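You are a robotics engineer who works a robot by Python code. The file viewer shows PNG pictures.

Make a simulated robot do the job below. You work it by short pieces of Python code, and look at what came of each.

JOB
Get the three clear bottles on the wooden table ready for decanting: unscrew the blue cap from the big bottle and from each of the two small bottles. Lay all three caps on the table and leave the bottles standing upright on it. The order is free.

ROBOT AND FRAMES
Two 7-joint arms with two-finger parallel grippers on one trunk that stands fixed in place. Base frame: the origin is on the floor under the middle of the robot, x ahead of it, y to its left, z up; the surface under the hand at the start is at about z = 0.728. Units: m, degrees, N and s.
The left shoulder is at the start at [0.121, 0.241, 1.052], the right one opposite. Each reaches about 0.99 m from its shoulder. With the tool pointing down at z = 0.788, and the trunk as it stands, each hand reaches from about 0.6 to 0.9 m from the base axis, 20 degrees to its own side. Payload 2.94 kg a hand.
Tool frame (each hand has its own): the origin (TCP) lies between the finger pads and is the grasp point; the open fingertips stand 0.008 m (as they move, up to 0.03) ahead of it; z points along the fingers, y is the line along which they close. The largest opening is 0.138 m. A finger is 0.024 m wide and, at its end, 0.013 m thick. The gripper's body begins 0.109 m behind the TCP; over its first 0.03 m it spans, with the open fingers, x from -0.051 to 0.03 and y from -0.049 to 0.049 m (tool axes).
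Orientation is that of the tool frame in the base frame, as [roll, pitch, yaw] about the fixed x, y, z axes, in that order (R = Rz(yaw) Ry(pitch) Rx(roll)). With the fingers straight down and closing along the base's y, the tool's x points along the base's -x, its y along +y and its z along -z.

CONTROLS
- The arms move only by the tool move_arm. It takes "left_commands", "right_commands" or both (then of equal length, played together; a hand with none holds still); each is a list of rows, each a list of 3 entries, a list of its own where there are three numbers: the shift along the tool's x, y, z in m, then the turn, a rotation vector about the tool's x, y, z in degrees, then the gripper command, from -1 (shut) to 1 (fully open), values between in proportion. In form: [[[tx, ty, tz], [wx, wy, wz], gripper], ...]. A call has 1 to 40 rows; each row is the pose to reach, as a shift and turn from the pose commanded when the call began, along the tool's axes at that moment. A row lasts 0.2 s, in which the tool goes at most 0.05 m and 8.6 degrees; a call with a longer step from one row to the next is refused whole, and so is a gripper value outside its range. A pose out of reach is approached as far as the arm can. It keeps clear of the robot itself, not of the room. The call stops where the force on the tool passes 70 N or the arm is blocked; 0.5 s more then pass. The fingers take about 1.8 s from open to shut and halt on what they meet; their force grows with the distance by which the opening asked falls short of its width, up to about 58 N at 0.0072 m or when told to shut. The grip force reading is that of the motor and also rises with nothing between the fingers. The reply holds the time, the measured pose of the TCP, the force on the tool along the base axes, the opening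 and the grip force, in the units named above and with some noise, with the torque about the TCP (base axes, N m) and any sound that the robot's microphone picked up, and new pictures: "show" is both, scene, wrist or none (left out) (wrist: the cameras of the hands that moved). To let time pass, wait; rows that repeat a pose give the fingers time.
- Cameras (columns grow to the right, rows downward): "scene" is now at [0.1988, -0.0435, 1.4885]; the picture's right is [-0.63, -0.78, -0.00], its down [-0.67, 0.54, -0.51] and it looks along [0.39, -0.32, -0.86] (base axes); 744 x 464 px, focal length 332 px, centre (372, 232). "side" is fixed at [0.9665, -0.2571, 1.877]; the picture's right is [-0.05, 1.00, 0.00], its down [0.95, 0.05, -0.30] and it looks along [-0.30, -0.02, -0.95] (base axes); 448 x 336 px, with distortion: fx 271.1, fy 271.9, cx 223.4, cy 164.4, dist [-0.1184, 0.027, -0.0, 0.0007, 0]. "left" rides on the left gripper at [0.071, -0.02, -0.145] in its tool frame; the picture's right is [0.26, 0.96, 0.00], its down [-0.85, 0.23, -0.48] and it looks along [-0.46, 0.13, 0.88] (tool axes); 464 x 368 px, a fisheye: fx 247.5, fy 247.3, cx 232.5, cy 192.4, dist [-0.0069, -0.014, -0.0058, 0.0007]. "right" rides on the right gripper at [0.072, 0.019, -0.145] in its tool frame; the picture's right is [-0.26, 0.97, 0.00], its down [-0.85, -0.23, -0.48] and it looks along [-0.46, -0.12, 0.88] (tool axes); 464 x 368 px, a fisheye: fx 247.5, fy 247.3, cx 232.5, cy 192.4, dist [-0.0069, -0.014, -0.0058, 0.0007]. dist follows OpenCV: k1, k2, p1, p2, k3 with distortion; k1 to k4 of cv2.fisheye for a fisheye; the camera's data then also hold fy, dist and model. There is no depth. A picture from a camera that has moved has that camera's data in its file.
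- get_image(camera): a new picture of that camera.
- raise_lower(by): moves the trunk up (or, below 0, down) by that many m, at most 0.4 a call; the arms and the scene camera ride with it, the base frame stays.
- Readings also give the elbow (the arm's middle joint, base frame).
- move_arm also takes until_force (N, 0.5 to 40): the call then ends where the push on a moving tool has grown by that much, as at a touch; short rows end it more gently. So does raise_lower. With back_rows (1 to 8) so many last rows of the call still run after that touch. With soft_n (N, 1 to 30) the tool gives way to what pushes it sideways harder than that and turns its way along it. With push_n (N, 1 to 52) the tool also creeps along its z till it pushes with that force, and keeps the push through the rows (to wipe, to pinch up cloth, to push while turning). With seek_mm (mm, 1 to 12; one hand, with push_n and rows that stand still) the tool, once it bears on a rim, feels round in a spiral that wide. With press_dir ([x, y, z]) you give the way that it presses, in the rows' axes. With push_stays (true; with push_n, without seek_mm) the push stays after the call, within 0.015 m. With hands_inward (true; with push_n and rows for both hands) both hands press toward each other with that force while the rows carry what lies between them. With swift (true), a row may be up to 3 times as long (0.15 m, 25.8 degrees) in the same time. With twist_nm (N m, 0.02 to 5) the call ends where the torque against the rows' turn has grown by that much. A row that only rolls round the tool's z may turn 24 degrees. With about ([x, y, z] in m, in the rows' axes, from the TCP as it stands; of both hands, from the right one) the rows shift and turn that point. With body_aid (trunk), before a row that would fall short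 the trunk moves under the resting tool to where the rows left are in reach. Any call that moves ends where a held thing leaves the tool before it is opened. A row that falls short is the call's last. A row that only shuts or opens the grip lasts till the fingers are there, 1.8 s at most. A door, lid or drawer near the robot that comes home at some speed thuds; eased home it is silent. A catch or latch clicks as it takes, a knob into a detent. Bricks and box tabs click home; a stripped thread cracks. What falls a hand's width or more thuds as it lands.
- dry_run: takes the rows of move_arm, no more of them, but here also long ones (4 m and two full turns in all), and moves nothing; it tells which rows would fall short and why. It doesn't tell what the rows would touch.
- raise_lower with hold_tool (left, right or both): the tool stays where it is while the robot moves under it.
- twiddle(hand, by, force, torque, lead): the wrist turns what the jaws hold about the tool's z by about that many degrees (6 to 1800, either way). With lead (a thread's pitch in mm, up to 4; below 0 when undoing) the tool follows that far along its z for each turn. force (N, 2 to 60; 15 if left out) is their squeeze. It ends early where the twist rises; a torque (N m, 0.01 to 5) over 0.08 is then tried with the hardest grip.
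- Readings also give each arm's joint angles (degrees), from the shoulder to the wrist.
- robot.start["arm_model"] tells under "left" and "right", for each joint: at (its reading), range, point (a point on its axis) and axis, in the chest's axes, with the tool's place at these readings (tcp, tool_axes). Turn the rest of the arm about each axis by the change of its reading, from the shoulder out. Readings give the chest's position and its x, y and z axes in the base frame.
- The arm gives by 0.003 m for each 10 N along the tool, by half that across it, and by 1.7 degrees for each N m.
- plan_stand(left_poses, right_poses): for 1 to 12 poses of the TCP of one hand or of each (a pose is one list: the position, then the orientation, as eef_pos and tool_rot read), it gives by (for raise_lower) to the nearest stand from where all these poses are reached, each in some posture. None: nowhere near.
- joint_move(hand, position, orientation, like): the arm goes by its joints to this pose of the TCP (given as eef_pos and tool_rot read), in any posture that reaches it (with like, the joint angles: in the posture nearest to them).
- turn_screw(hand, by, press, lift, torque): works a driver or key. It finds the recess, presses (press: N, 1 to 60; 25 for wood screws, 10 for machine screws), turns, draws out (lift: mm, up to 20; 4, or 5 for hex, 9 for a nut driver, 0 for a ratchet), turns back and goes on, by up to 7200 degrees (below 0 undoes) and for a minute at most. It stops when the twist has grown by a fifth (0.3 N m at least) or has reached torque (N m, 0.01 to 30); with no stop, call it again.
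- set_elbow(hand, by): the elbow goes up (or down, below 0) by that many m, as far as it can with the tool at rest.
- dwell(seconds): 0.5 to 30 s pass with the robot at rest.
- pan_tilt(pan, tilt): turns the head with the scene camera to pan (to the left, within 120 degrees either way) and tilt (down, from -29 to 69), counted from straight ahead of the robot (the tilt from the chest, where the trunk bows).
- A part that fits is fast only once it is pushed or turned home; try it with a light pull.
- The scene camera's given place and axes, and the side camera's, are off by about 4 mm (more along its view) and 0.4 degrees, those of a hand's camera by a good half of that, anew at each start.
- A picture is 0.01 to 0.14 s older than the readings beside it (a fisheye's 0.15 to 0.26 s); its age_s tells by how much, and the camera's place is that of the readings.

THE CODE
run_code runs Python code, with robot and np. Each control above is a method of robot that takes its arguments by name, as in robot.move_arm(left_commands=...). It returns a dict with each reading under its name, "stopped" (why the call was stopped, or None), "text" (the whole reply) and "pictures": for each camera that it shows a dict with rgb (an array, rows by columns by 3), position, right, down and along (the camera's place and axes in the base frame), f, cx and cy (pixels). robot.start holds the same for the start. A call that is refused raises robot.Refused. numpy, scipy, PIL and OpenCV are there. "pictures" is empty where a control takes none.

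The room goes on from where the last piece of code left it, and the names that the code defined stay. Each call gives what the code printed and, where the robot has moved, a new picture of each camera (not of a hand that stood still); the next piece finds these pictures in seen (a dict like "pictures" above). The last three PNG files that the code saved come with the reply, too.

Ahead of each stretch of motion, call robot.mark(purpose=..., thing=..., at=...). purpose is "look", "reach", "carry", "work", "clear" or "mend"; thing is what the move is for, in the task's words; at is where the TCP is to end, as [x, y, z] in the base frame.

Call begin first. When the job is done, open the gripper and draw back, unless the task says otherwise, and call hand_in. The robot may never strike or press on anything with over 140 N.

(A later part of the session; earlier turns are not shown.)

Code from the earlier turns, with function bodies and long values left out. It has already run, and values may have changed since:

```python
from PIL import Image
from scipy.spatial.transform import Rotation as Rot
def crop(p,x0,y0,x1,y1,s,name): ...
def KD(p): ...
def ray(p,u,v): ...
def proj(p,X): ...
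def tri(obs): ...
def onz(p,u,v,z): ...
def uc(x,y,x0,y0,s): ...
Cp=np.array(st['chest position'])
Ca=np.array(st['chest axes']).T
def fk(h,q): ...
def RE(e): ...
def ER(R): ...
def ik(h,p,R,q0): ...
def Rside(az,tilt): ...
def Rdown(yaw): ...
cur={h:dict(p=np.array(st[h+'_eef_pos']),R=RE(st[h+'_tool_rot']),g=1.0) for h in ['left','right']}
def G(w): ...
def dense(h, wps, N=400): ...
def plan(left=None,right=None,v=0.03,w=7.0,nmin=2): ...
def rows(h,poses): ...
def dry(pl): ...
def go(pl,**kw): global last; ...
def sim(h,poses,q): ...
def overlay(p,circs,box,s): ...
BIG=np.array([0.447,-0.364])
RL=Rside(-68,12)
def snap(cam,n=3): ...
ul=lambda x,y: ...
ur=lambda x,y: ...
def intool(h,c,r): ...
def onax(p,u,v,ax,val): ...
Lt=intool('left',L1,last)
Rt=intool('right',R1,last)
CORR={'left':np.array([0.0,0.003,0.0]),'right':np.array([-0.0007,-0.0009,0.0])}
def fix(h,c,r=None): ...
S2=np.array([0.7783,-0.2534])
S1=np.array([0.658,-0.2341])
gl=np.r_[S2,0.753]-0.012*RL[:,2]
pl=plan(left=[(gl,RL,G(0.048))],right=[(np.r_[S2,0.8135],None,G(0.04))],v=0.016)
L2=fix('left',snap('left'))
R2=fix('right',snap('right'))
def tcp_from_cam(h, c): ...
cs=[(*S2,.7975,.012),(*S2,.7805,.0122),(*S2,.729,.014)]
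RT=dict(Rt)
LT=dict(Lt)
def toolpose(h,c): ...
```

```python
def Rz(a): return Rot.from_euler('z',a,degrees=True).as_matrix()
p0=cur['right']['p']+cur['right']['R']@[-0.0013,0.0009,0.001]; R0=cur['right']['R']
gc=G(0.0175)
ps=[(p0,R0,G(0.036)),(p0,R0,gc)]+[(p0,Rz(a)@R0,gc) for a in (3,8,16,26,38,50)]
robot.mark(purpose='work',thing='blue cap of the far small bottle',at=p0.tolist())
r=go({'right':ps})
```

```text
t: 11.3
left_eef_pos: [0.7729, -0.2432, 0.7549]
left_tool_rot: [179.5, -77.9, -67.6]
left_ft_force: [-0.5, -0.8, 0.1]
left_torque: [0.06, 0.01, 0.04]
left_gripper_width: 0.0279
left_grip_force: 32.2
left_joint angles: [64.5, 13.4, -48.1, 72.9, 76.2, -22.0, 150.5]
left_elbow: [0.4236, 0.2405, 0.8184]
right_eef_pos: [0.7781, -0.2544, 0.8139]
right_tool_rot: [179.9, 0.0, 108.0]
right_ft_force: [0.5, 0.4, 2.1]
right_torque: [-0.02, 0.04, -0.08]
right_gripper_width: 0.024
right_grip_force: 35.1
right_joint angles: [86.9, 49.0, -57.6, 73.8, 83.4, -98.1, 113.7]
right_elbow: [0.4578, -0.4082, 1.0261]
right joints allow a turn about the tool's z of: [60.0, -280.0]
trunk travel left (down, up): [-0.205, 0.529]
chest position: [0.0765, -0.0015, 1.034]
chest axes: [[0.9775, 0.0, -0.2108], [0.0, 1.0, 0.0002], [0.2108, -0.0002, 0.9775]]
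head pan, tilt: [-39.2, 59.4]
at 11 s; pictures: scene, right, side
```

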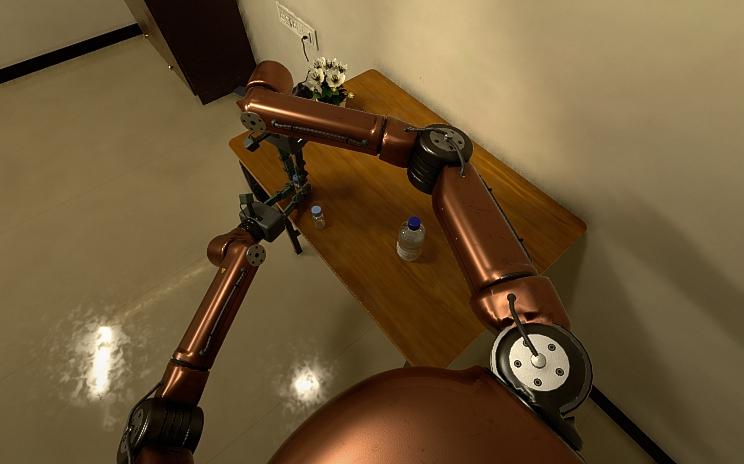

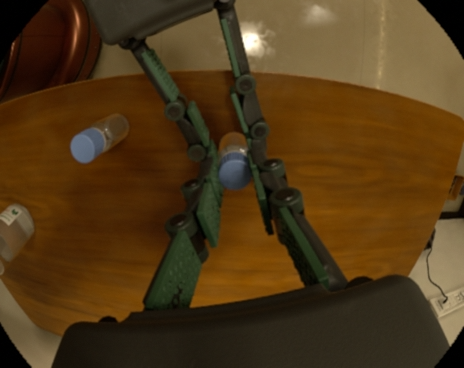

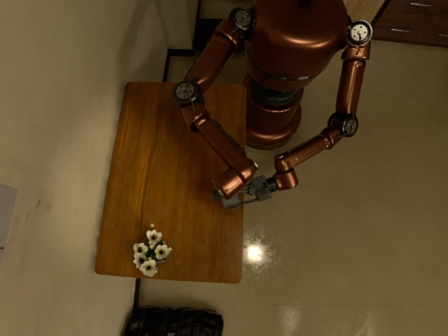

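```python
def turn_poses(p0,R0,total,dz,g,step=22,ramp=(8,15)):
    sg=np.sign(total); rem=abs(total)-sum(ramp)-10; n=int(np.ceil(rem/step))
    a=np.cumsum(list(ramp)+[rem/n]*n+[10])
    return [(p0+[0,0,dz*x/a[-1]],R0@Rz(-sg*x),g) for x in a]
def rows(h,poses):
    p0,R0=cur[h]['p'],cur[h]['R']; out=[]; prev=np.zeros(3)
    for p,R,g in poses:
        v=np.degrees(Rot.from_matrix(R0.T@R).as_rotvec()); n=np.linalg.norm(v)
        if n>1e-6:
            v2=v*(n-360)/n
            if np.linalg.norm(v2-prev)<np.linalg.norm(v-prev): v=v2
        prev=v; out.append([(R0.T@(p-p0)).round(5).tolist(),v.round(3).tolist(),float(round(g,4))])
    return out
ps=turn_poses(cur['right']['p'],cur['right']['R'],272,0.003,gc)
r=dry({'right':ps})
try:
    r=go({'right':ps})
    L3=fix('left',snap('left'))
    S2=np.array([0.7778,-0.2543]);cs=[(*S2,.797,.012),(*S2,.780,.0122),(*S2,.729,.014)]
    Image.fromarray(overlay(L3,cs,(180,70,310,220),6)).save('a.png')
except robot.Refused as e: print('refused',e)
```

```text
every row is in reach
t: 14.7
left_eef_pos: [0.7731, -0.2437, 0.7549]
left_tool_rot: [179.5, -77.9, -67.6]
left_ft_force: [0.4, -2.0, -0.1]
left_torque: [0.03, -0.02, 0.03]
left_gripper_width: 0.0279
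left_grip_force: 33.0
left_joint angles: [64.6, 13.4, -48.1, 72.9, 76.1, -22.0, 150.6]
left_elbow: [0.4232, 0.2391, 0.8219]
right_eef_pos: [0.777, -0.2552, 0.8158]
right_tool_rot: [-179.9, 0.0, 19.8]
right_ft_force: [-2.0, 1.8, 1.0]
right_torque: [0.03, 0.03, 0.0]
right_gripper_width: 0.024
right_grip_force: 35.4
right_joint angles: [90.1, 50.7, -63.6, 73.9, 87.7, -95.0, -157.9]
right_elbow: [0.4561, -0.4115, 1.0444]
right joints allow a turn about the tool's z of: [330.0, -10.0]
trunk travel left (down, up): [-0.205, 0.529]
chest position: [0.0767, -0.0015, 1.0337]
chest axes: [[0.9775, 0.0, -0.2112], [0.0, 1.0, 0.0002], [0.2112, -0.0002, 0.9774]]
head pan, tilt: [-39.2, 59.4]
at 15 s; pictures: scene, right, side, a.png
```

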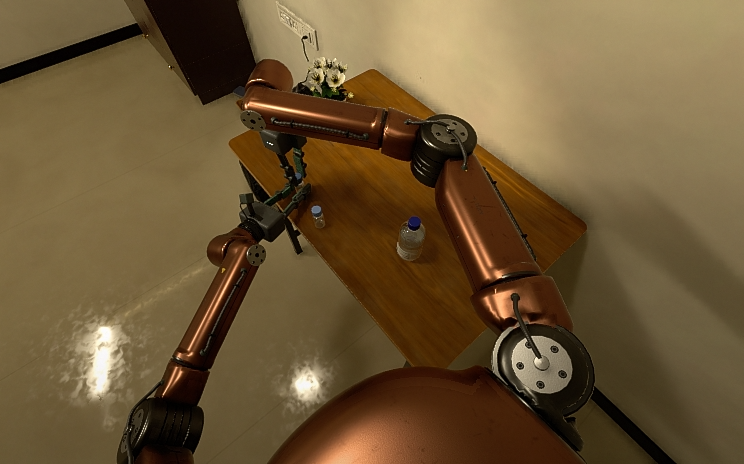

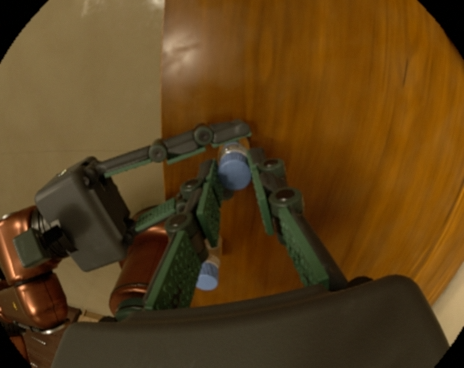

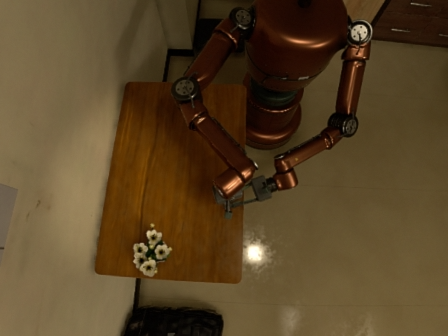

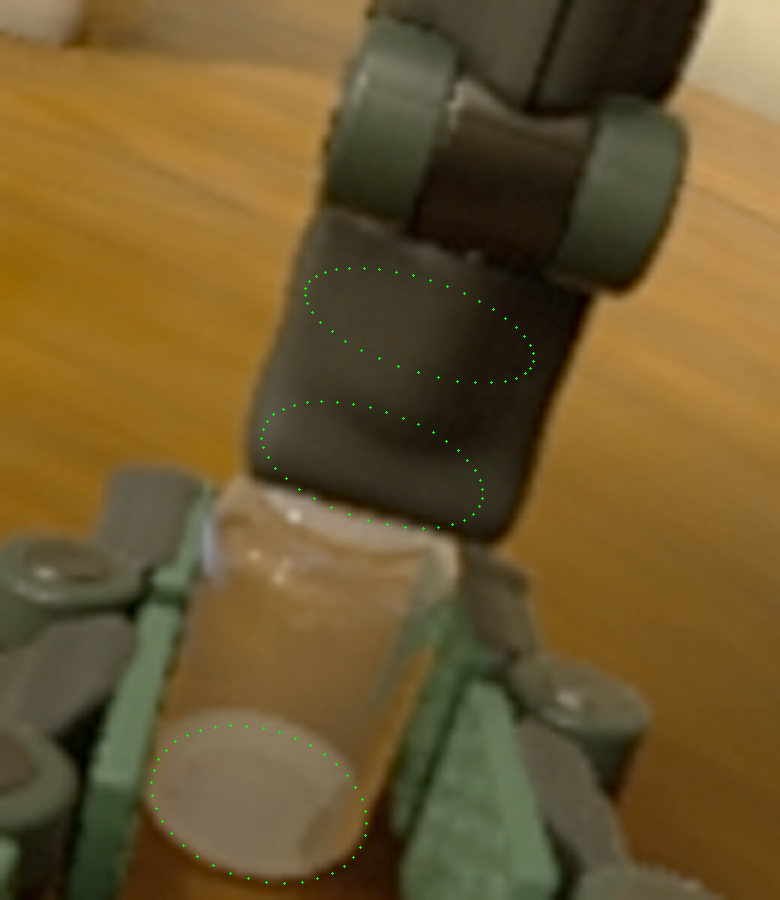

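```python
p1=cur['right']['p'].copy();R1_=cur['right']['R'].copy()
ps=[(p1+[0,0,z],R1_,gc) for z in (0.001,0.002,0.003,0.004,0.0055,0.008,0.012,0.017,0.022)]
r=go({'right':ps},until_force=4)
L3=fix('left',snap('left'))
Image.fromarray(overlay(L3,cs,(180,50,310,220),5)).save('a.png')
```

```text
t: 16.2
left_eef_pos: [0.7736, -0.2432, 0.7551]
left_tool_rot: [179.4, -78.0, -67.5]
left_ft_force: [0.6, -1.3, 0.7]
left_torque: [0.01, 0.03, -0.03]
left_gripper_width: 0.0279
left_grip_force: 32.3
left_joint angles: [64.7, 13.3, -48.0, 72.8, 76.4, -22.0, 150.4]
left_elbow: [0.4241, 0.2389, 0.819]
right_eef_pos: [0.7786, -0.2548, 0.8161]
right_tool_rot: [-179.9, 0.0, 19.8]
right_ft_force: [-1.0, 1.2, -2.1]
right_torque: [0.01, 0.05, 0.01]
right_gripper_width: 0.024
right_grip_force: 35.3
right_joint angles: [90.2, 50.6, -63.5, 73.7, 87.6, -95.2, -158.0]
right_elbow: [0.4552, -0.41, 1.0454]
right joints allow a turn about the tool's z of: [330.0, -10.0]
trunk travel left (down, up): [-0.205, 0.529]
chest position: [0.0767, -0.0015, 1.0336]
chest axes: [[0.9774, 0.0, -0.2113], [0.0, 1.0, 0.0002], [0.2113, -0.0002, 0.9774]]
head pan, tilt: [-39.2, 59.4]
stopped in row 5 (right hand): the force on the tool changed by as much as was asked; the commanded pose now lies on the row's line, as far along as the tool got
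at 16 s; pictures: scene, side, a.png
```

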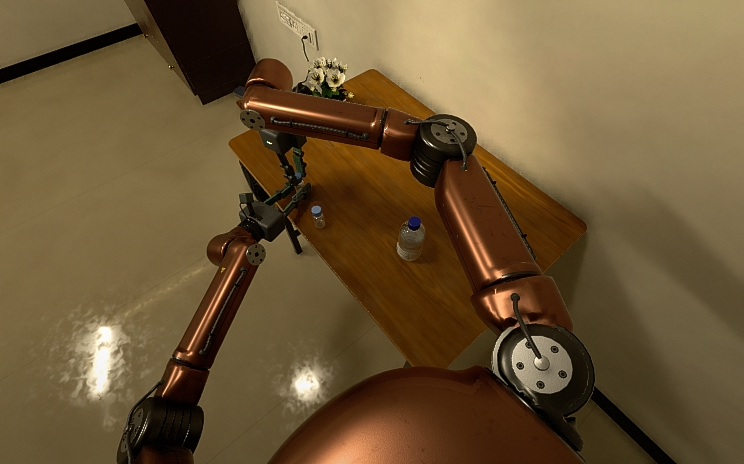

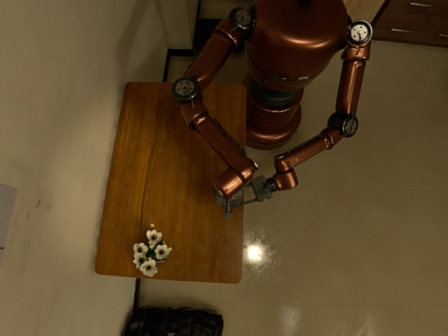

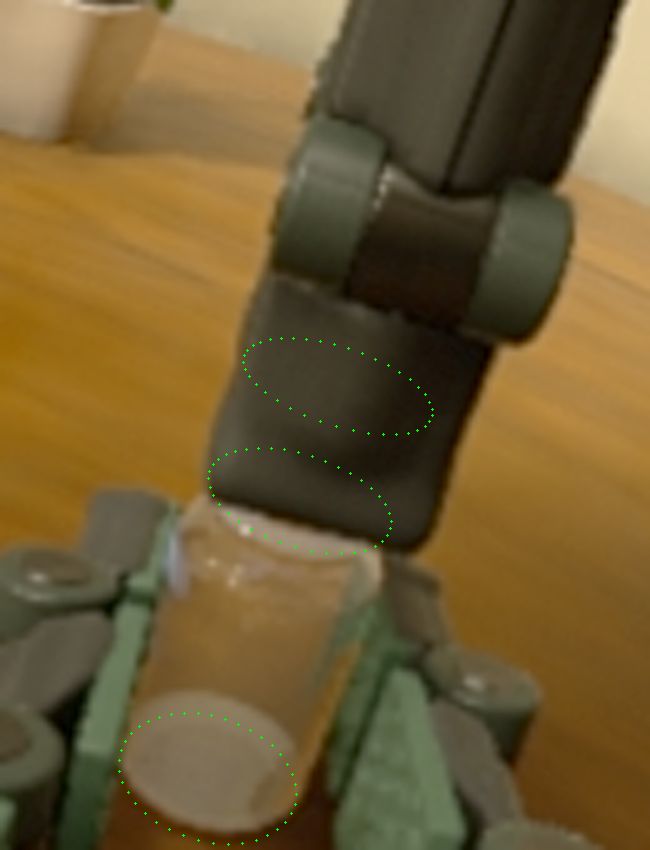

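```python
cur['right']=dict(p=np.r_[p1[:2],0.8163],R=R1_,g=gc)
def restroke(total,dz,g,gopen,dz0=0.0):
    p,R=cur['right']['p'],cur['right']['R']
    ps=[(p,R,gopen)]+turn_poses(p,R,-total,dz0,gopen,step=23.5,ramp=(12,))
    p,R,_=ps[-1]; ps.append((p,R,g))
    return ps+turn_poses(p,R,total,dz,g)
ps=restroke(316,0.0026,gc,G(0.035),-0.001)
print(len(ps))
robot.mark(purpose='work',thing='blue cap of the far small bottle',at=ps[-1][0].tolist())
r=go({'right':ps})
L3=fix('left',snap('left'))
Image.fromarray(overlay(L3,cs,(180,50,310,220),5)).save('a.png')
```

```text
33
t: 24.7
left_eef_pos: [0.7743, -0.244, 0.7575]
left_tool_rot: [179.4, -78.0, -67.5]
left_ft_force: [0.3, 0.1, -0.6]
left_torque: [0.02, 0.02, -0.03]
left_gripper_width: 0.0279
left_grip_force: 32.7
left_joint angles: [64.6, 13.4, -48.0, 72.9, 76.2, -22.0, 150.5]
left_elbow: [0.4231, 0.2407, 0.8187]
right_eef_pos: [0.7775, -0.254, 0.8177]
right_tool_rot: [-180.0, 0.2, 20.2]
right_ft_force: [-0.4, -0.2, 0.0]
right_torque: [0.04, 0.01, -0.01]
right_gripper_width: 0.0237
right_grip_force: 34.1
right_joint angles: [90.0, 50.3, -62.9, 73.5, 87.3, -95.8, -158.3]
right_elbow: [0.4593, -0.4109, 1.043]
right joints allow a turn about the tool's z of: [330.0, -10.0]
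trunk travel left (down, up): [-0.205, 0.529]
chest position: [0.0765, -0.0015, 1.034]
chest axes: [[0.9775, 0.0, -0.2108], [0.0, 1.0, 0.0002], [0.2108, -0.0002, 0.9775]]
head pan, tilt: [-39.2, 59.4]
at 25 s; pictures: scene, side, a.png
```

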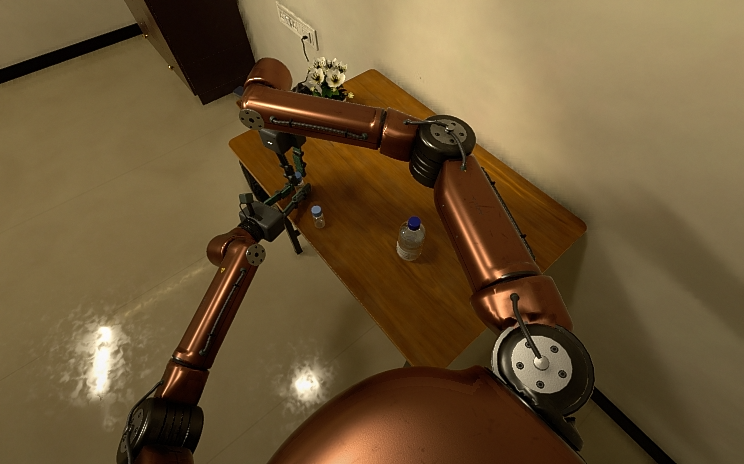

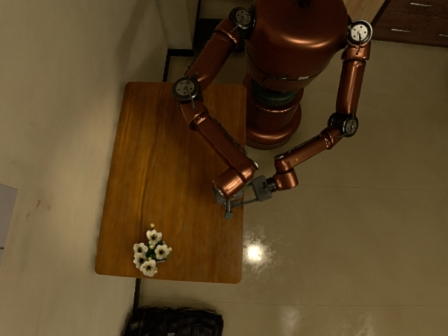

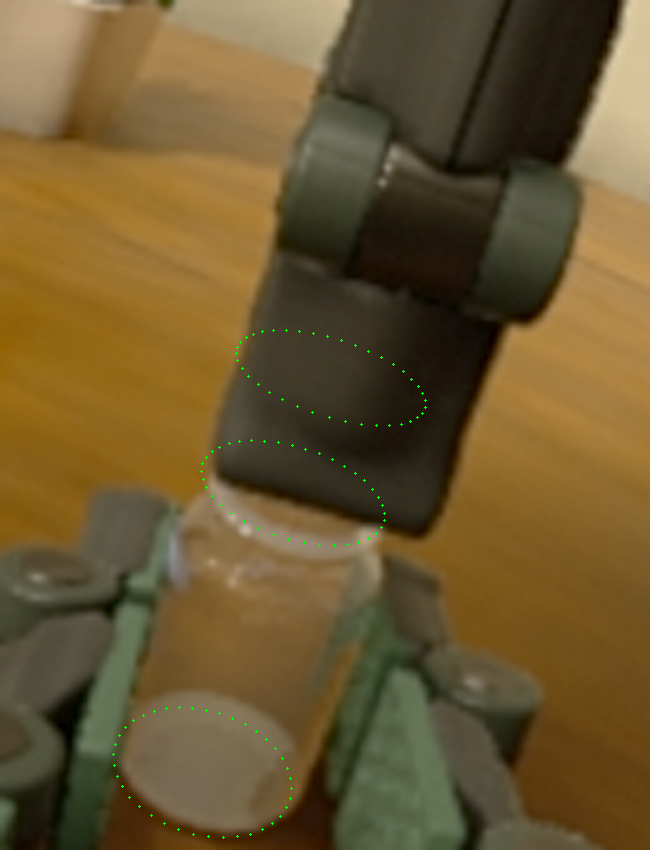

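```python
def lift_try(g,top=0.026):
    p1=cur['right']['p'].copy();R1_=cur['right']['R'].copy()
    ps=[(p1+[0,0,z],R1_,g) for z in (0.0015,0.003,0.005,0.008,0.012,0.017,0.0215,top)]
    r=go({'right':ps},until_force=4)
    if r['stopped']: cur['right']=dict(p=np.r_[p1[:2],r['right_eef_pos'][2]],R=R1_,g=g)
    return r
robot.mark(purpose='carry',thing='blue cap of the far small bottle',at=(cur['right']['p']+[0,0,0.026]).tolist())
r=lift_try(gc)
L3=fix('left',snap('left'));R3=fix('right',snap('right'))
Image.fromarray(np.hstack([overlay(L3,[],(180,30,310,220),5),overlay(R3,[],(170,70,300,260),5)])).save('a.png')
```

```text
t: 26.8
left_eef_pos: [0.7742, -0.2441, 0.7575]
left_tool_rot: [179.3, -78.0, -67.5]
left_ft_force: [-0.3, 0.0, -0.6]
left_torque: [0.01, 0.01, -0.04]
left_gripper_width: 0.0279
left_grip_force: 32.2
left_joint angles: [64.6, 13.4, -48.0, 72.9, 76.4, -22.0, 150.4]
left_elbow: [0.4231, 0.2407, 0.8187]
right_eef_pos: [0.7781, -0.2549, 0.8452]
right_tool_rot: [-180.0, 0.2, 20.1]
right_ft_force: [0.1, 0.9, -0.3]
right_torque: [0.01, -0.02, 0.02]
right_gripper_width: 0.0237
right_grip_force: 34.0
right_joint angles: [91.8, 50.7, -62.0, 73.2, 88.2, -98.1, -158.3]
right_elbow: [0.4584, -0.4103, 1.0554]
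right joints allow a turn about the tool's z of: [330.0, -10.0]
trunk travel left (down, up): [-0.205, 0.529]
chest position: [0.0765, -0.0015, 1.034]
chest axes: [[0.9775, 0.0, -0.2108], [0.0, 1.0, 0.0002], [0.2108, -0.0002, 0.9775]]
head pan, tilt: [-39.2, 59.4]
at 27 s; pictures: scene, right, side, a.png
```

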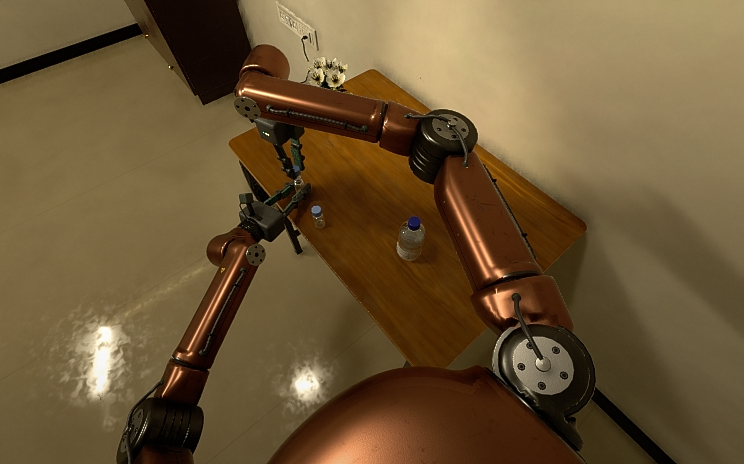

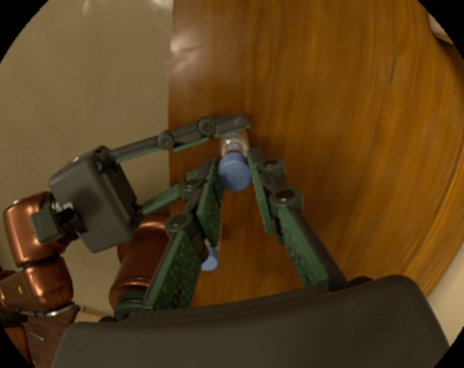

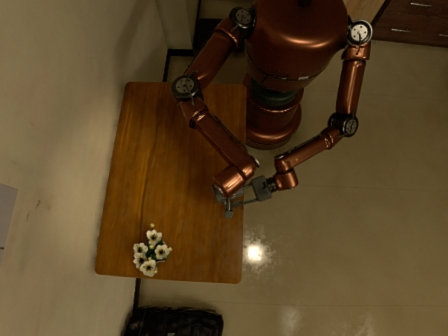

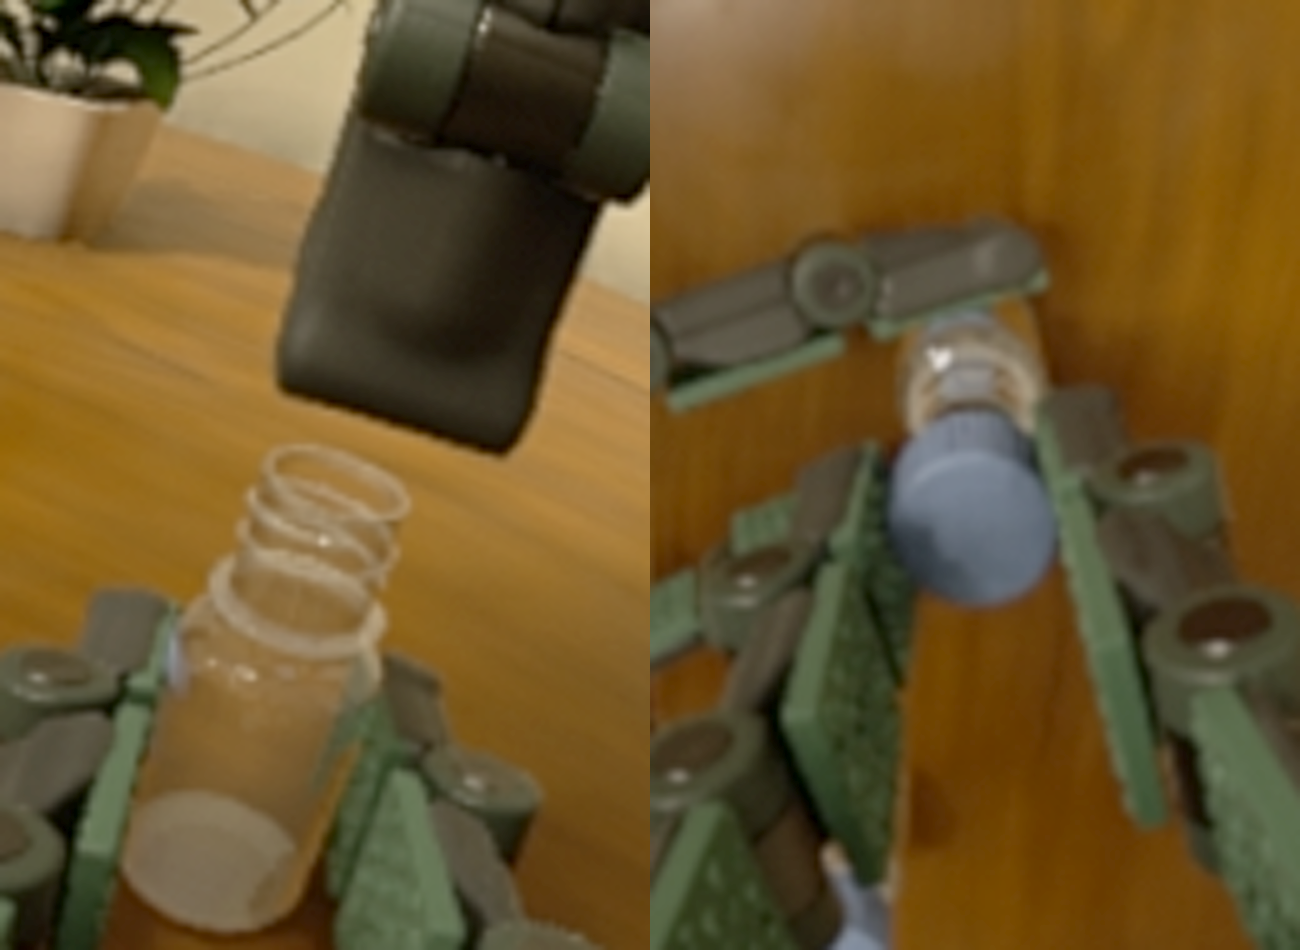

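```python
def with_roll(ps,R0,total):
    n=len(ps); wt=np.ones(n); wt[0]=wt[-1]=0.45; a=np.cumsum(wt)/wt.sum()*total
    print('roll step',a[1]-a[0])
    return [(p,R0@Rz(-x),g) for (p,_,g),x in zip(ps,a)]
RL1=Rside(-78,12); gl1=np.r_[S1,0.753]-0.012*RL1[:,2]
C2=np.array([0.762,-0.352])
cur['left']['g']=G(0.058); pL=cur['left']['p'].copy(); pR=cur['right']['p'].copy()
pl=plan(left=[(pL-0.06*RL[:,2],RL,None),([0.70,-0.155,0.773],None,None),(gl1-0.068*RL1[:,2],RL1,G(0.058))],
        right=[([0.768,-0.315,0.838],None,None),(np.r_[C2,0.80],None,None),(np.r_[C2,0.768],None,gc)],v=0.024)
pl['left']=[(pL,RL,G(0.058))]+pl['left']
pl['right']=[(pR,cur['right']['R'],gc)]+with_roll(pl['right'],cur['right']['R'],-160)
for a,b in zip(pl['left'],pl['right']): print(a[0],b[0])
r=dry(pl)
if 'every row is in reach' in r['text']:
    robot.mark(purpose='carry',thing='blue cap of the far small bottle',at=[*C2.tolist(),0.76])
    try: r=go(pl)
    except robot.Refused as e: print('refused',e)
```

```text
roll step -17.97752808988764
[ 0.7739 -0.2425  0.7555] [ 0.7784 -0.255   0.8439]
[ 0.7724 -0.2333  0.7578] [ 0.777  -0.2628  0.8438]
[ 0.7675 -0.2166  0.7618] [ 0.7744 -0.2773  0.8431]
[ 0.7584 -0.1977  0.7661] [ 0.7715 -0.2941  0.8415]
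[ 0.7459 -0.181   0.7691] [ 0.7686 -0.3112  0.8388]
[ 0.73   -0.167   0.7713] [ 0.766  -0.3273  0.8326]
[ 0.7113 -0.157   0.7727] [ 0.7639 -0.3404  0.822 ]
[ 0.6902 -0.155   0.7729] [ 0.7623 -0.3503  0.8077]
[ 0.669  -0.1554  0.7721] [ 0.762  -0.352   0.7906]
[ 0.6513 -0.1565  0.7707] [ 0.762 -0.352  0.776]
[ 0.6417 -0.1576  0.7696] [ 0.762 -0.352  0.768]
every row is in reach
refused row 3 steps farther than a row can; nothing moved
at 27 s; pictures: scene, side
```

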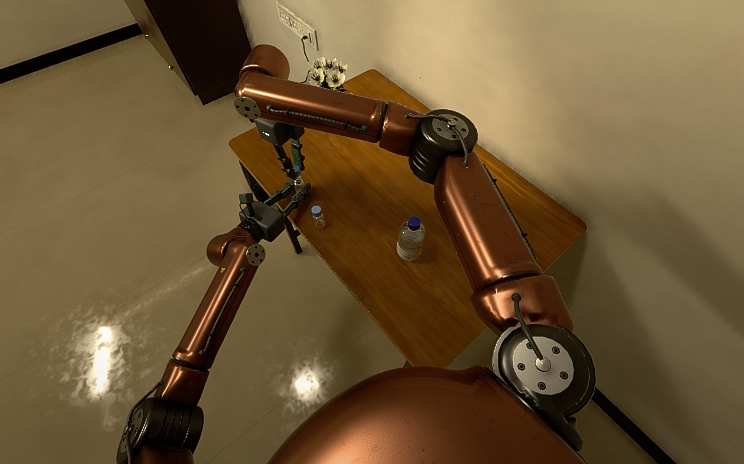

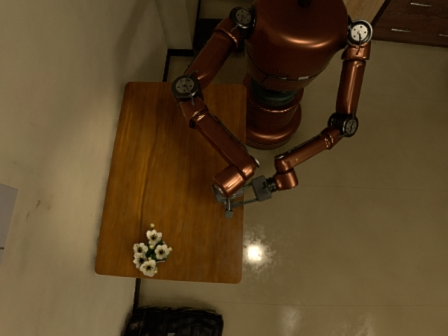

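```python
pl=plan(left=[(pL-0.06*RL[:,2],RL,None),([0.70,-0.155,0.773],None,None),(gl1-0.064*RL1[:,2],RL1,G(0.058))],
        right=[([0.768,-0.315,0.838],None,None),(np.r_[C2,0.80],None,None),(np.r_[C2,0.767],None,gc)],v=0.024,nmin=18)
pl['left']=[(pL,RL,G(0.058))]+pl['left']
pl['right']=[(pR,cur['right']['R'],gc)]+with_roll(pl['right'],cur['right']['R'],-142)
r=dry(pl)
def set_down(g,depth=0.012):
    p1=cur['right']['p'].copy();R1_=cur['right']['R'].copy()
    ps=[(p1-[0,0,z],R1_,g) for z in np.arange(0.002,depth+1e-6,0.002)]
    r=go({'right':ps},until_force=2.5)
    if r['stopped']: cur['right']=dict(p=np.r_[p1[:2],r['right_eef_pos'][2]],R=R1_,g=g)
    return r
if 'every row is in reach' in r['text']:
    robot.mark(purpose='carry',thing='blue cap of the far small bottle',at=[*C2.tolist(),0.76])
    r=go(pl)
    if not r['stopped']: r=set_down(gc)
```

```text
roll step -8.402366863905325
every row is in reach
t: 31.6
left_eef_pos: [0.6421, -0.1641, 0.7703]
left_tool_rot: [179.4, -77.8, -77.1]
left_ft_force: [-0.3, -0.6, 0.6]
left_torque: [0.02, -0.03, 0.0]
left_gripper_width: 0.0575
left_grip_force: 0.0
left_joint angles: [51.4, 29.7, -47.4, 104.7, 74.6, -28.8, 155.6]
left_elbow: [0.372, 0.3651, 0.7879]
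right_eef_pos: [0.7612, -0.3521, 0.7664]
right_tool_rot: [179.8, 0.0, -122.1]
right_ft_force: [-0.4, -1.0, 0.2]
right_torque: [0.01, -0.03, 0.0]
right_gripper_width: 0.0237
right_grip_force: 34.1
right_joint angles: [81.9, 58.4, -61.5, 75.9, 86.0, -91.3, -23.7]
right_elbow: [0.4235, -0.468, 1.0197]
left joints allow a turn about the tool's z of: [360.0, -40.0]
right joints allow a turn about the tool's z of: [190.0, -140.0]
trunk travel left (down, up): [-0.205, 0.529]
chest position: [0.0771, -0.0, 1.0338]
chest axes: [[0.9773, 0.0, -0.2117], [0.0, 1.0, 0.0002], [0.2117, -0.0002, 0.9773]]
head pan, tilt: [-39.2, 59.4]
t: 33.5
left_eef_pos: [0.642, -0.1643, 0.7701]
left_tool_rot: [179.4, -77.9, -77.0]
left_ft_force: [-0.8, 0.7, -0.2]
left_torque: [0.02, 0.0, -0.02]
left_gripper_width: 0.0575
left_grip_force: 0.2
left_joint angles: [51.4, 29.7, -47.4, 104.6, 74.6, -28.8, 155.5]
left_elbow: [0.3707, 0.3649, 0.7831]
right_eef_pos: [0.7606, -0.3521, 0.7584]
right_tool_rot: [179.8, 0.0, -122.1]
right_ft_force: [-0.3, 0.8, 1.5]
right_torque: [0.02, 0.02, -0.01]
right_gripper_width: 0.0237
right_grip_force: 34.2
right_joint angles: [81.2, 58.2, -61.5, 76.0, 85.6, -90.8, -23.7]
right_elbow: [0.4207, -0.4692, 1.015]
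right joints allow a turn about the tool's z of: [190.0, -140.0]
trunk travel left (down, up): [-0.205, 0.529]
chest position: [0.0769, 0.0001, 1.0338]
chest axes: [[0.9773, 0.0, -0.2117], [0.0, 1.0, 0.0001], [0.2117, -0.0001, 0.9773]]
head pan, tilt: [-39.2, 59.4]
stopped in row 6 (right hand): the force on the tool changed by as much as was asked; the commanded pose now lies on the row's line, as far along as the tool got
at 34 s; pictures: scene, right, left, side
```

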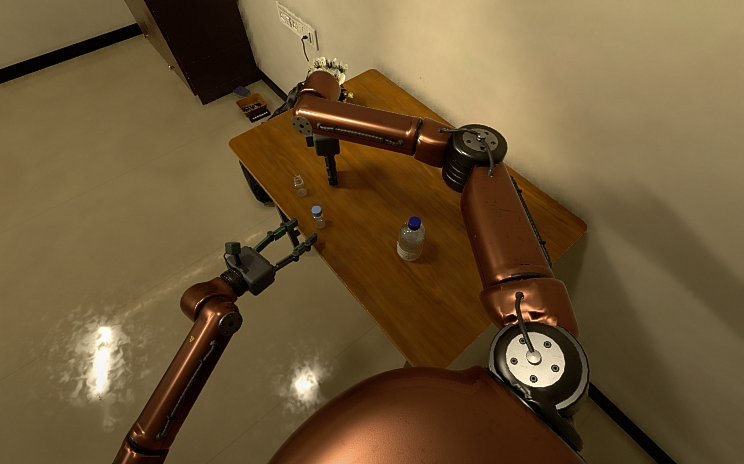

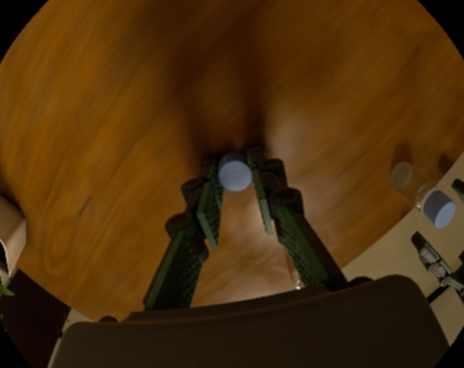

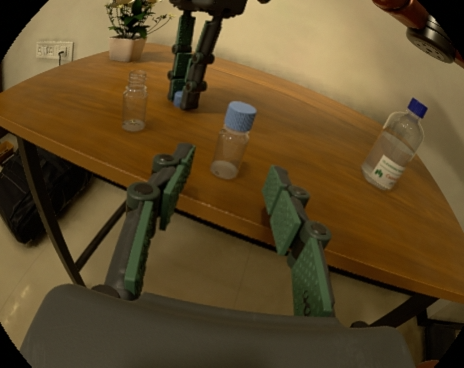

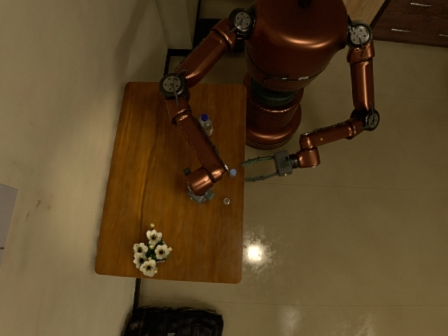

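```python
L4=fix('left',snap('left'));R4=fix('right',snap('right'))
cs=[(*S1,.797,.012),(*S1,.780,.0122),(*S1,.729,.014)]
cb=[(*BIG,.869,.014),(*BIG,.853,.014),(*BIG,.82,.03),(*BIG,.730,.03)]
Image.fromarray(np.hstack([overlay(L4,cs,(195,90,275,200),7),overlay(L4,cb,(350,90,440,200),7)])).save('a.png')
Image.fromarray(overlay(R4,cs,(380,150,464,240),7)).save('b.png')
def fk_now(h,r=None):
    global Cp,Ca
    r=r or last; Cp=np.array(r['chest position']); Ca=np.array(r['chest axes']).T
    return fk(h,r[h+'_joint angles'])[0]
print(fk_now('left'),cur['left']['p'],fk_now('right'),cur['right']['p'])
```

```text
[ 0.6425 -0.1617  0.77  ] [ 0.6425 -0.1614  0.7688] [ 0.7603 -0.3512  0.7592] [ 0.762  -0.352   0.7584]
at 34 s; pictures: a.png, b.png
```

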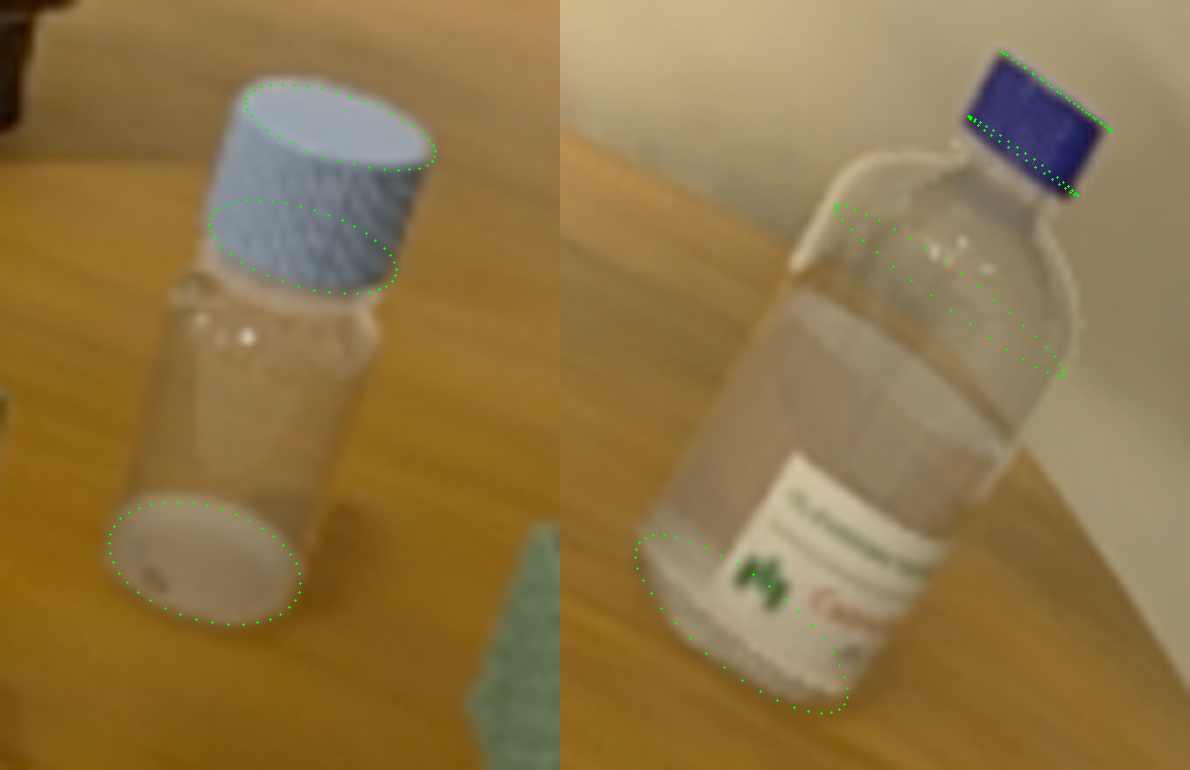

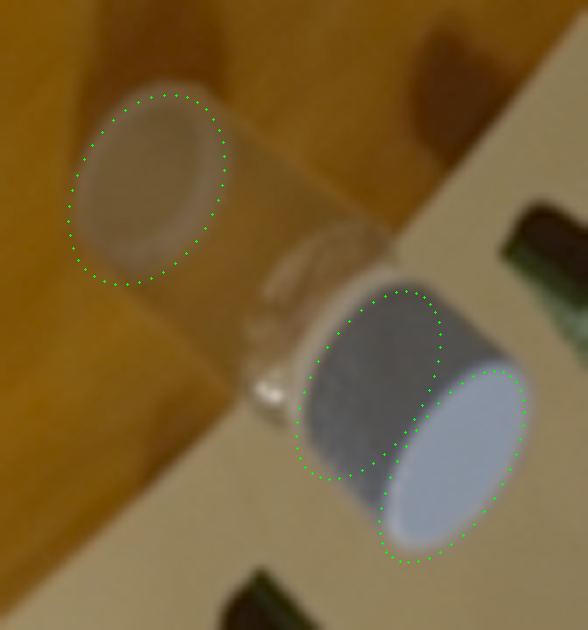

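```python
S1=np.array([0.6578,-0.2341]); gl1=np.r_[S1,0.753]-0.012*RL1[:,2]
cur['right']['p']=np.array([0.7612,-0.3518,0.7584])
pR=cur['right']['p'].copy(); RR0=cur['right']['R'].copy(); cur['right']['g']=G(0.042)
pr=plan(right=[(pR+[-0.003,0.003,0.04],None,None),([0.705,-0.287,0.853],None,None),(np.r_[S1+[0.001,-0.001],0.845],None,None),(np.r_[S1,0.8135],None,None)],nmin=20)['right']
pr=[(pR,RR0,G(0.042))]+with_roll(pr,RR0,-160)
pll=plan(left=[(gl1,RL1,G(0.048))],nmin=10)['left']
pll=[(cur['left']['p'],RL1,G(0.058))]+pll
pll+=[(gl1,RL1,G(0.048))]
pll+=[(gl1,RL1,G(0.0225))]*(len(pr)-len(pll))
pl={'left':pll,'right':pr}
for a,b in zip(pl['left'],pl['right']): print(a[0],b[0])
r=dry(pl)
if 'every row is in reach' in r['text']:
    robot.mark(purpose='reach',thing='near small bottle and its blue cap',at=[*S1.tolist(),0.8135])
    r=go(pl)
    L2=fix('left',snap('left'));R2=fix('right',snap('right'))
    Rv=dict(RT);Rv['rgb']=R2['rgb']
    Image.fromarray(np.hstack([overlay(L2,cs,(190,90,300,220),6),overlay(Rv,[(0,0,0.0165,.012),(0,0,0.0335,.012)],(185,110,295,240),6)])).save('a.png')
```

```text
roll step -8.465608465608467
[ 0.6425 -0.1614  0.7688] [ 0.7612 -0.3518  0.7584]
[ 0.6432 -0.1646  0.7681] [ 0.7611 -0.3517  0.7644]
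[ 0.6445 -0.1706  0.7668] [ 0.7606 -0.3512  0.7756]
[ 0.646  -0.1778  0.7652] [ 0.7595 -0.3501  0.7888]
[ 0.6475 -0.1849  0.7637] [ 0.7576 -0.3481  0.8016]
[ 0.649  -0.1921  0.7621] [ 0.7532 -0.3432  0.8131]
[ 0.6504 -0.1991  0.7606] [ 0.7475 -0.3365  0.8227]
[ 0.6519 -0.2062  0.7591] [ 0.741 -0.329  0.831]
[ 0.6534 -0.2134  0.7575] [ 0.7338 -0.3205  0.8384]
[ 0.6547 -0.2194  0.7562] [ 0.7261 -0.3115  0.8446]
[ 0.6554 -0.2226  0.7555] [ 0.7183 -0.3024  0.8494]
[ 0.6554 -0.2226  0.7555] [ 0.7099 -0.2926  0.8524]
[ 0.6554 -0.2226  0.7555] [ 0.7011 -0.2826  0.8529]
[ 0.6554 -0.2226  0.7555] [ 0.6922 -0.2725  0.8525]
[ 0.6554 -0.2226  0.7555] [ 0.6834 -0.2626  0.8518]
[ 0.6554 -0.2226  0.7555] [ 0.6748 -0.253   0.8507]
[ 0.6554 -0.2226  0.7555] [ 0.6662 -0.2432  0.8489]
[ 0.6554 -0.2226  0.7555] [ 0.6586 -0.2349  0.8438]
[ 0.6554 -0.2226  0.7555] [ 0.658  -0.2343  0.8304]
[ 0.6554 -0.2226  0.7555] [ 0.6578 -0.2341  0.8197]
[ 0.6554 -0.2226  0.7555] [ 0.6578 -0.2341  0.8135]
every row is in reach
t: 39.0
left_eef_pos: [0.6552, -0.225, 0.7564]
left_tool_rot: [178.5, -78.0, -76.1]
left_ft_force: [-0.1, 0.1, 1.0]
left_torque: [0.01, -0.01, 0.0]
left_gripper_width: 0.0273
left_grip_force: 33.3
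left_joint angles: [54.6, 20.9, -49.3, 95.5, 71.2, -27.7, 155.4]
left_elbow: [0.3829, 0.3068, 0.781]
right_eef_pos: [0.6562, -0.2344, 0.8126]
right_tool_rot: [-179.9, 0.2, 77.8]
right_ft_force: [-0.5, -1.2, 0.1]
right_torque: [0.0, -0.03, 0.02]
right_gripper_width: 0.0416
right_grip_force: 0.0
right_joint angles: [82.3, 63.0, -58.3, 106.7, 90.1, -95.8, 163.3]
right_elbow: [0.4055, -0.4882, 1.0349]
left joints allow a turn about the tool's z of: [360.0, -40.0]
right joints allow a turn about the tool's z of: [10.0, -330.0]
trunk travel left (down, up): [-0.205, 0.529]
chest position: [0.0769, -0.0, 1.0339]
chest axes: [[0.9774, 0.0, -0.2115], [0.0, 1.0, 0.0002], [0.2115, -0.0002, 0.9774]]
head pan, tilt: [-39.2, 59.4]
at 39 s; pictures: scene, right, left, side, a.png
```

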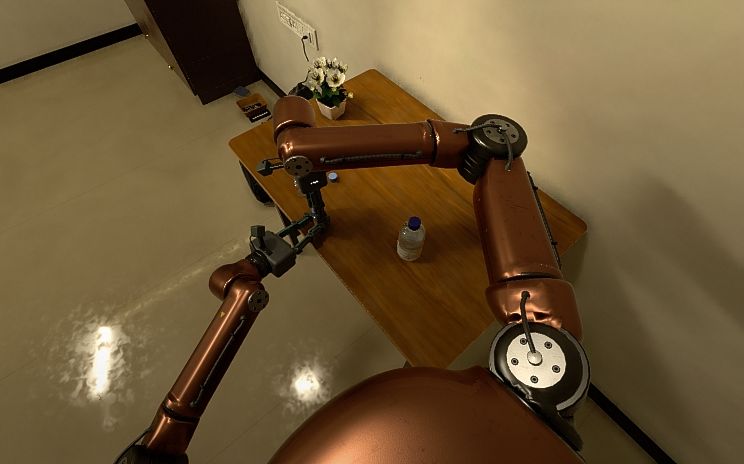

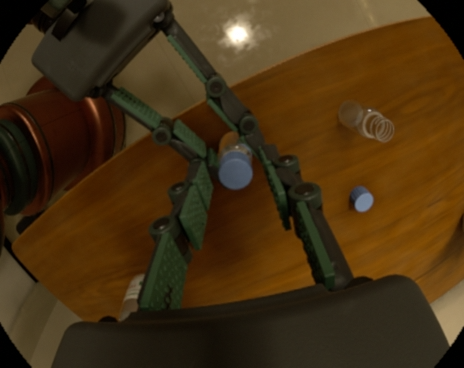

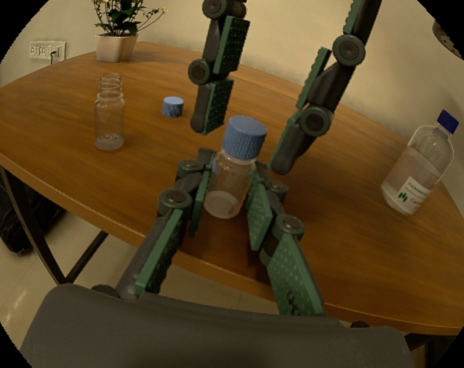

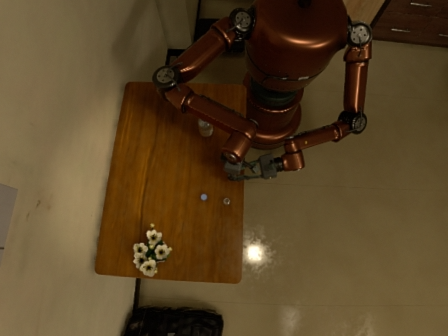

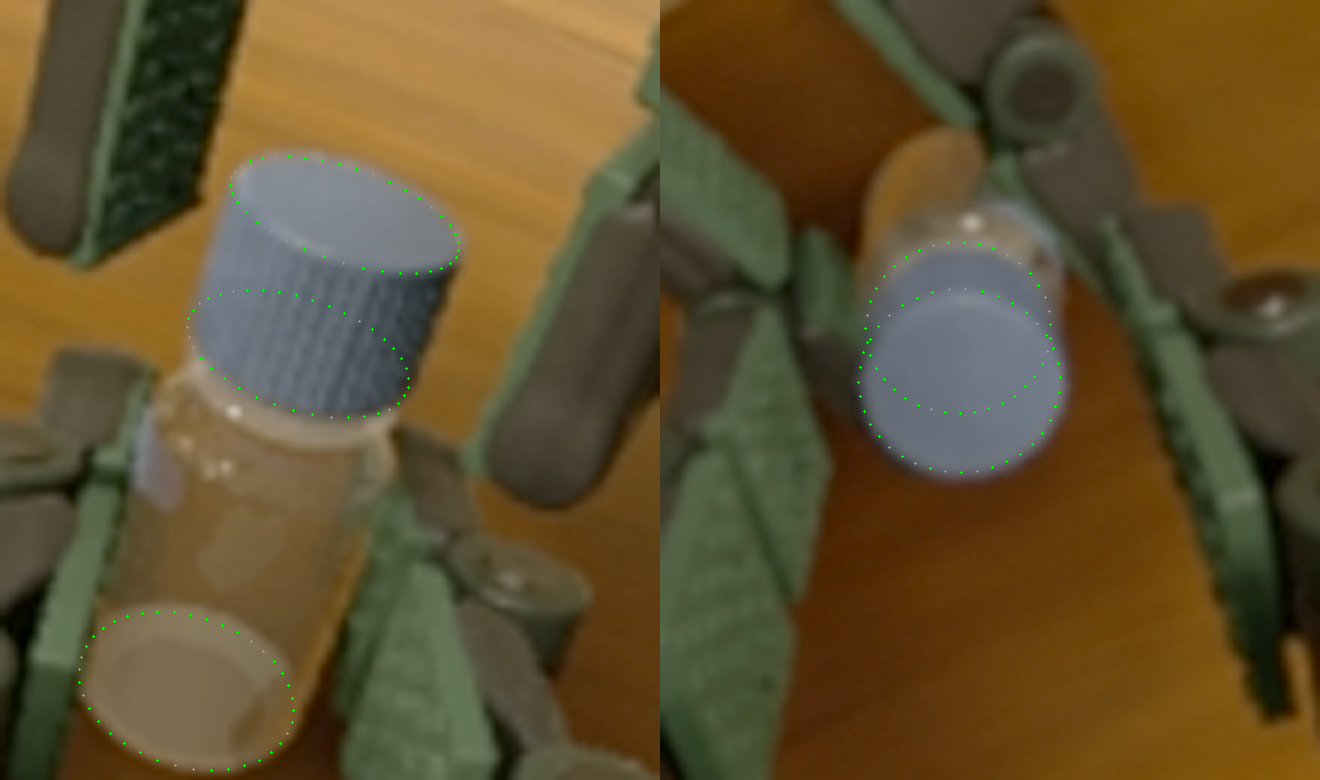

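```python
p0=cur['right']['p'].copy(); R0=cur['right']['R'].copy()
ps=[(p0,R0,gc)]+turn_poses(p0,R0,320,0.0028,gc,ramp=(3,5,8,11,15,19))
robot.mark(purpose='work',thing='blue cap of the near small bottle',at=ps[-1][0].tolist())
r=go({'right':ps})
```

```text
t: 44.2
left_eef_pos: [0.6547, -0.2253, 0.7569]
left_tool_rot: [179.8, -77.9, -77.4]
left_ft_force: [-0.2, -3.3, 2.0]
left_torque: [0.07, -0.03, 0.04]
left_gripper_width: 0.0267
left_grip_force: 28.8
left_joint angles: [54.7, 20.8, -49.4, 95.3, 71.2, -27.8, 155.2]
left_elbow: [0.3877, 0.3008, 0.7812]
right_eef_pos: [0.6571, -0.2329, 0.8169]
right_tool_rot: [-179.7, -0.1, 38.3]
right_ft_force: [-1.3, 3.2, -0.1]
right_torque: [0.04, 0.0, -0.01]
right_gripper_width: 0.0236
right_grip_force: 34.6
right_joint angles: [81.6, 62.7, -56.9, 106.6, 90.2, -96.6, -157.2]
right_elbow: [0.4084, -0.4867, 1.0321]
right joints allow a turn about the tool's z of: [330.0, -10.0]
trunk travel left (down, up): [-0.205, 0.529]
chest position: [0.0759, -0.0004, 1.0345]
chest axes: [[0.9775, 0.0, -0.211], [0.0, 1.0, 0.0002], [0.211, -0.0002, 0.9775]]
head pan, tilt: [-39.2, 59.4]
at 44 s; pictures: scene, right, side
```

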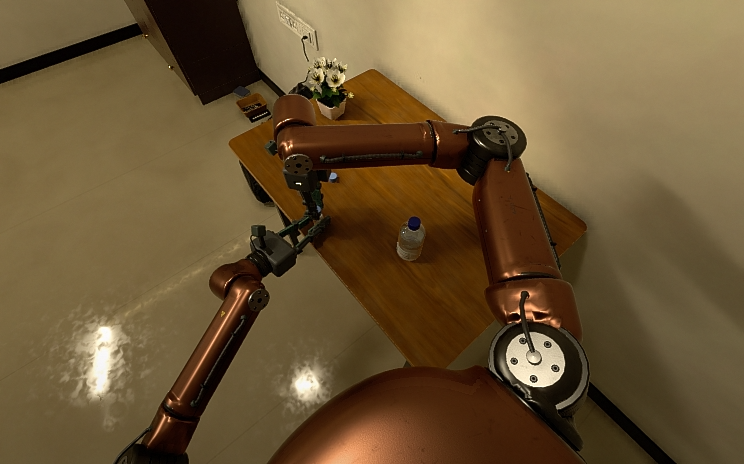

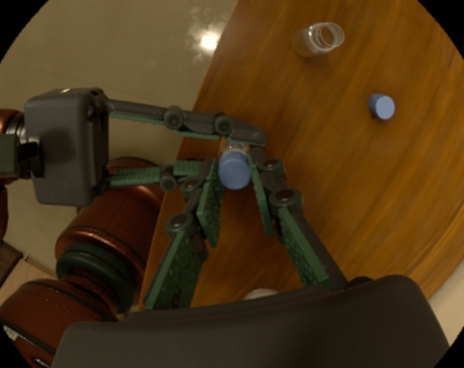

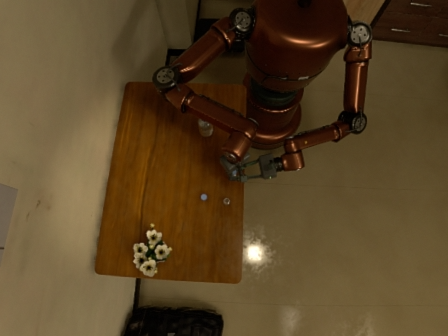

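```python
ps=restroke(316,0.0026,gc,G(0.035),-0.0003)
robot.mark(purpose='work',thing='blue cap of the near small bottle',at=ps[-1][0].tolist())
r=go({'right':ps})
if not r['stopped'] and abs(r['right_torque'][2])<0.15:
    robot.mark(purpose='carry',thing='blue cap of the near small bottle',at=(cur['right']['p']+[0,0,0.026]).tolist())
    r=lift_try(gc)
L3=fix('left',snap('left'));R3=fix('right',snap('right'))
Image.fromarray(np.hstack([overlay(L3,cs,(180,30,310,220),5),overlay(R3,[],(170,70,300,260),5)])).save('a.png')
```

```text
t: 52.9
left_eef_pos: [0.6568, -0.2239, 0.7572]
left_tool_rot: [179.3, -78.0, -77.0]
left_ft_force: [3.5, -2.4, 2.1]
left_torque: [0.04, 0.06, -0.01]
left_gripper_width: 0.0267
left_grip_force: 29.2
left_joint angles: [54.7, 20.9, -49.4, 95.2, 71.5, -27.7, 155.0]
left_elbow: [0.387, 0.3063, 0.7839]
right_eef_pos: [0.657, -0.234, 0.8187]
right_tool_rot: [-179.9, 0.1, 38.3]
right_ft_force: [-2.7, 1.5, 0.4]
right_torque: [0.05, 0.07, 0.01]
right_gripper_width: 0.0236
right_grip_force: 34.4
right_joint angles: [81.9, 62.7, -57.1, 106.6, 90.3, -96.9, -157.1]
right_elbow: [0.4052, -0.4864, 1.0378]
right joints allow a turn about the tool's z of: [330.0, -10.0]
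trunk travel left (down, up): [-0.205, 0.529]
chest position: [0.0759, -0.0004, 1.0345]
chest axes: [[0.9775, 0.0001, -0.2109], [0.0, 1.0, 0.0002], [0.2109, -0.0002, 0.9775]]
head pan, tilt: [-39.2, 59.4]
t: 55.2
left_eef_pos: [0.6547, -0.224, 0.7576]
left_tool_rot: [179.7, -78.0, -77.4]
left_ft_force: [0.5, 0.5, 2.8]
left_torque: [0.0, -0.04, -0.04]
left_gripper_width: 0.0267
left_grip_force: 29.2
left_joint angles: [54.6, 21.0, -49.4, 95.4, 71.6, -27.6, 154.8]
left_elbow: [0.3862, 0.3061, 0.7822]
right_eef_pos: [0.6573, -0.2336, 0.8455]
right_tool_rot: [179.9, 0.1, 37.9]
right_ft_force: [-0.9, -0.4, -0.1]
right_torque: [-0.04, 0.03, 0.06]
right_gripper_width: 0.0236
right_grip_force: 34.0
right_joint angles: [84.0, 63.0, -55.8, 106.1, 92.2, -99.1, -156.7]
right_elbow: [0.4057, -0.4854, 1.0463]
right joints allow a turn about the tool's z of: [330.0, -10.0]
trunk travel left (down, up): [-0.205, 0.529]
chest position: [0.0759, -0.0003, 1.0345]
chest axes: [[0.9775, 0.0, -0.2109], [0.0, 1.0, 0.0001], [0.2109, -0.0001, 0.9775]]
head pan, tilt: [-39.2, 59.4]
at 55 s; pictures: scene, right, side, a.png
```

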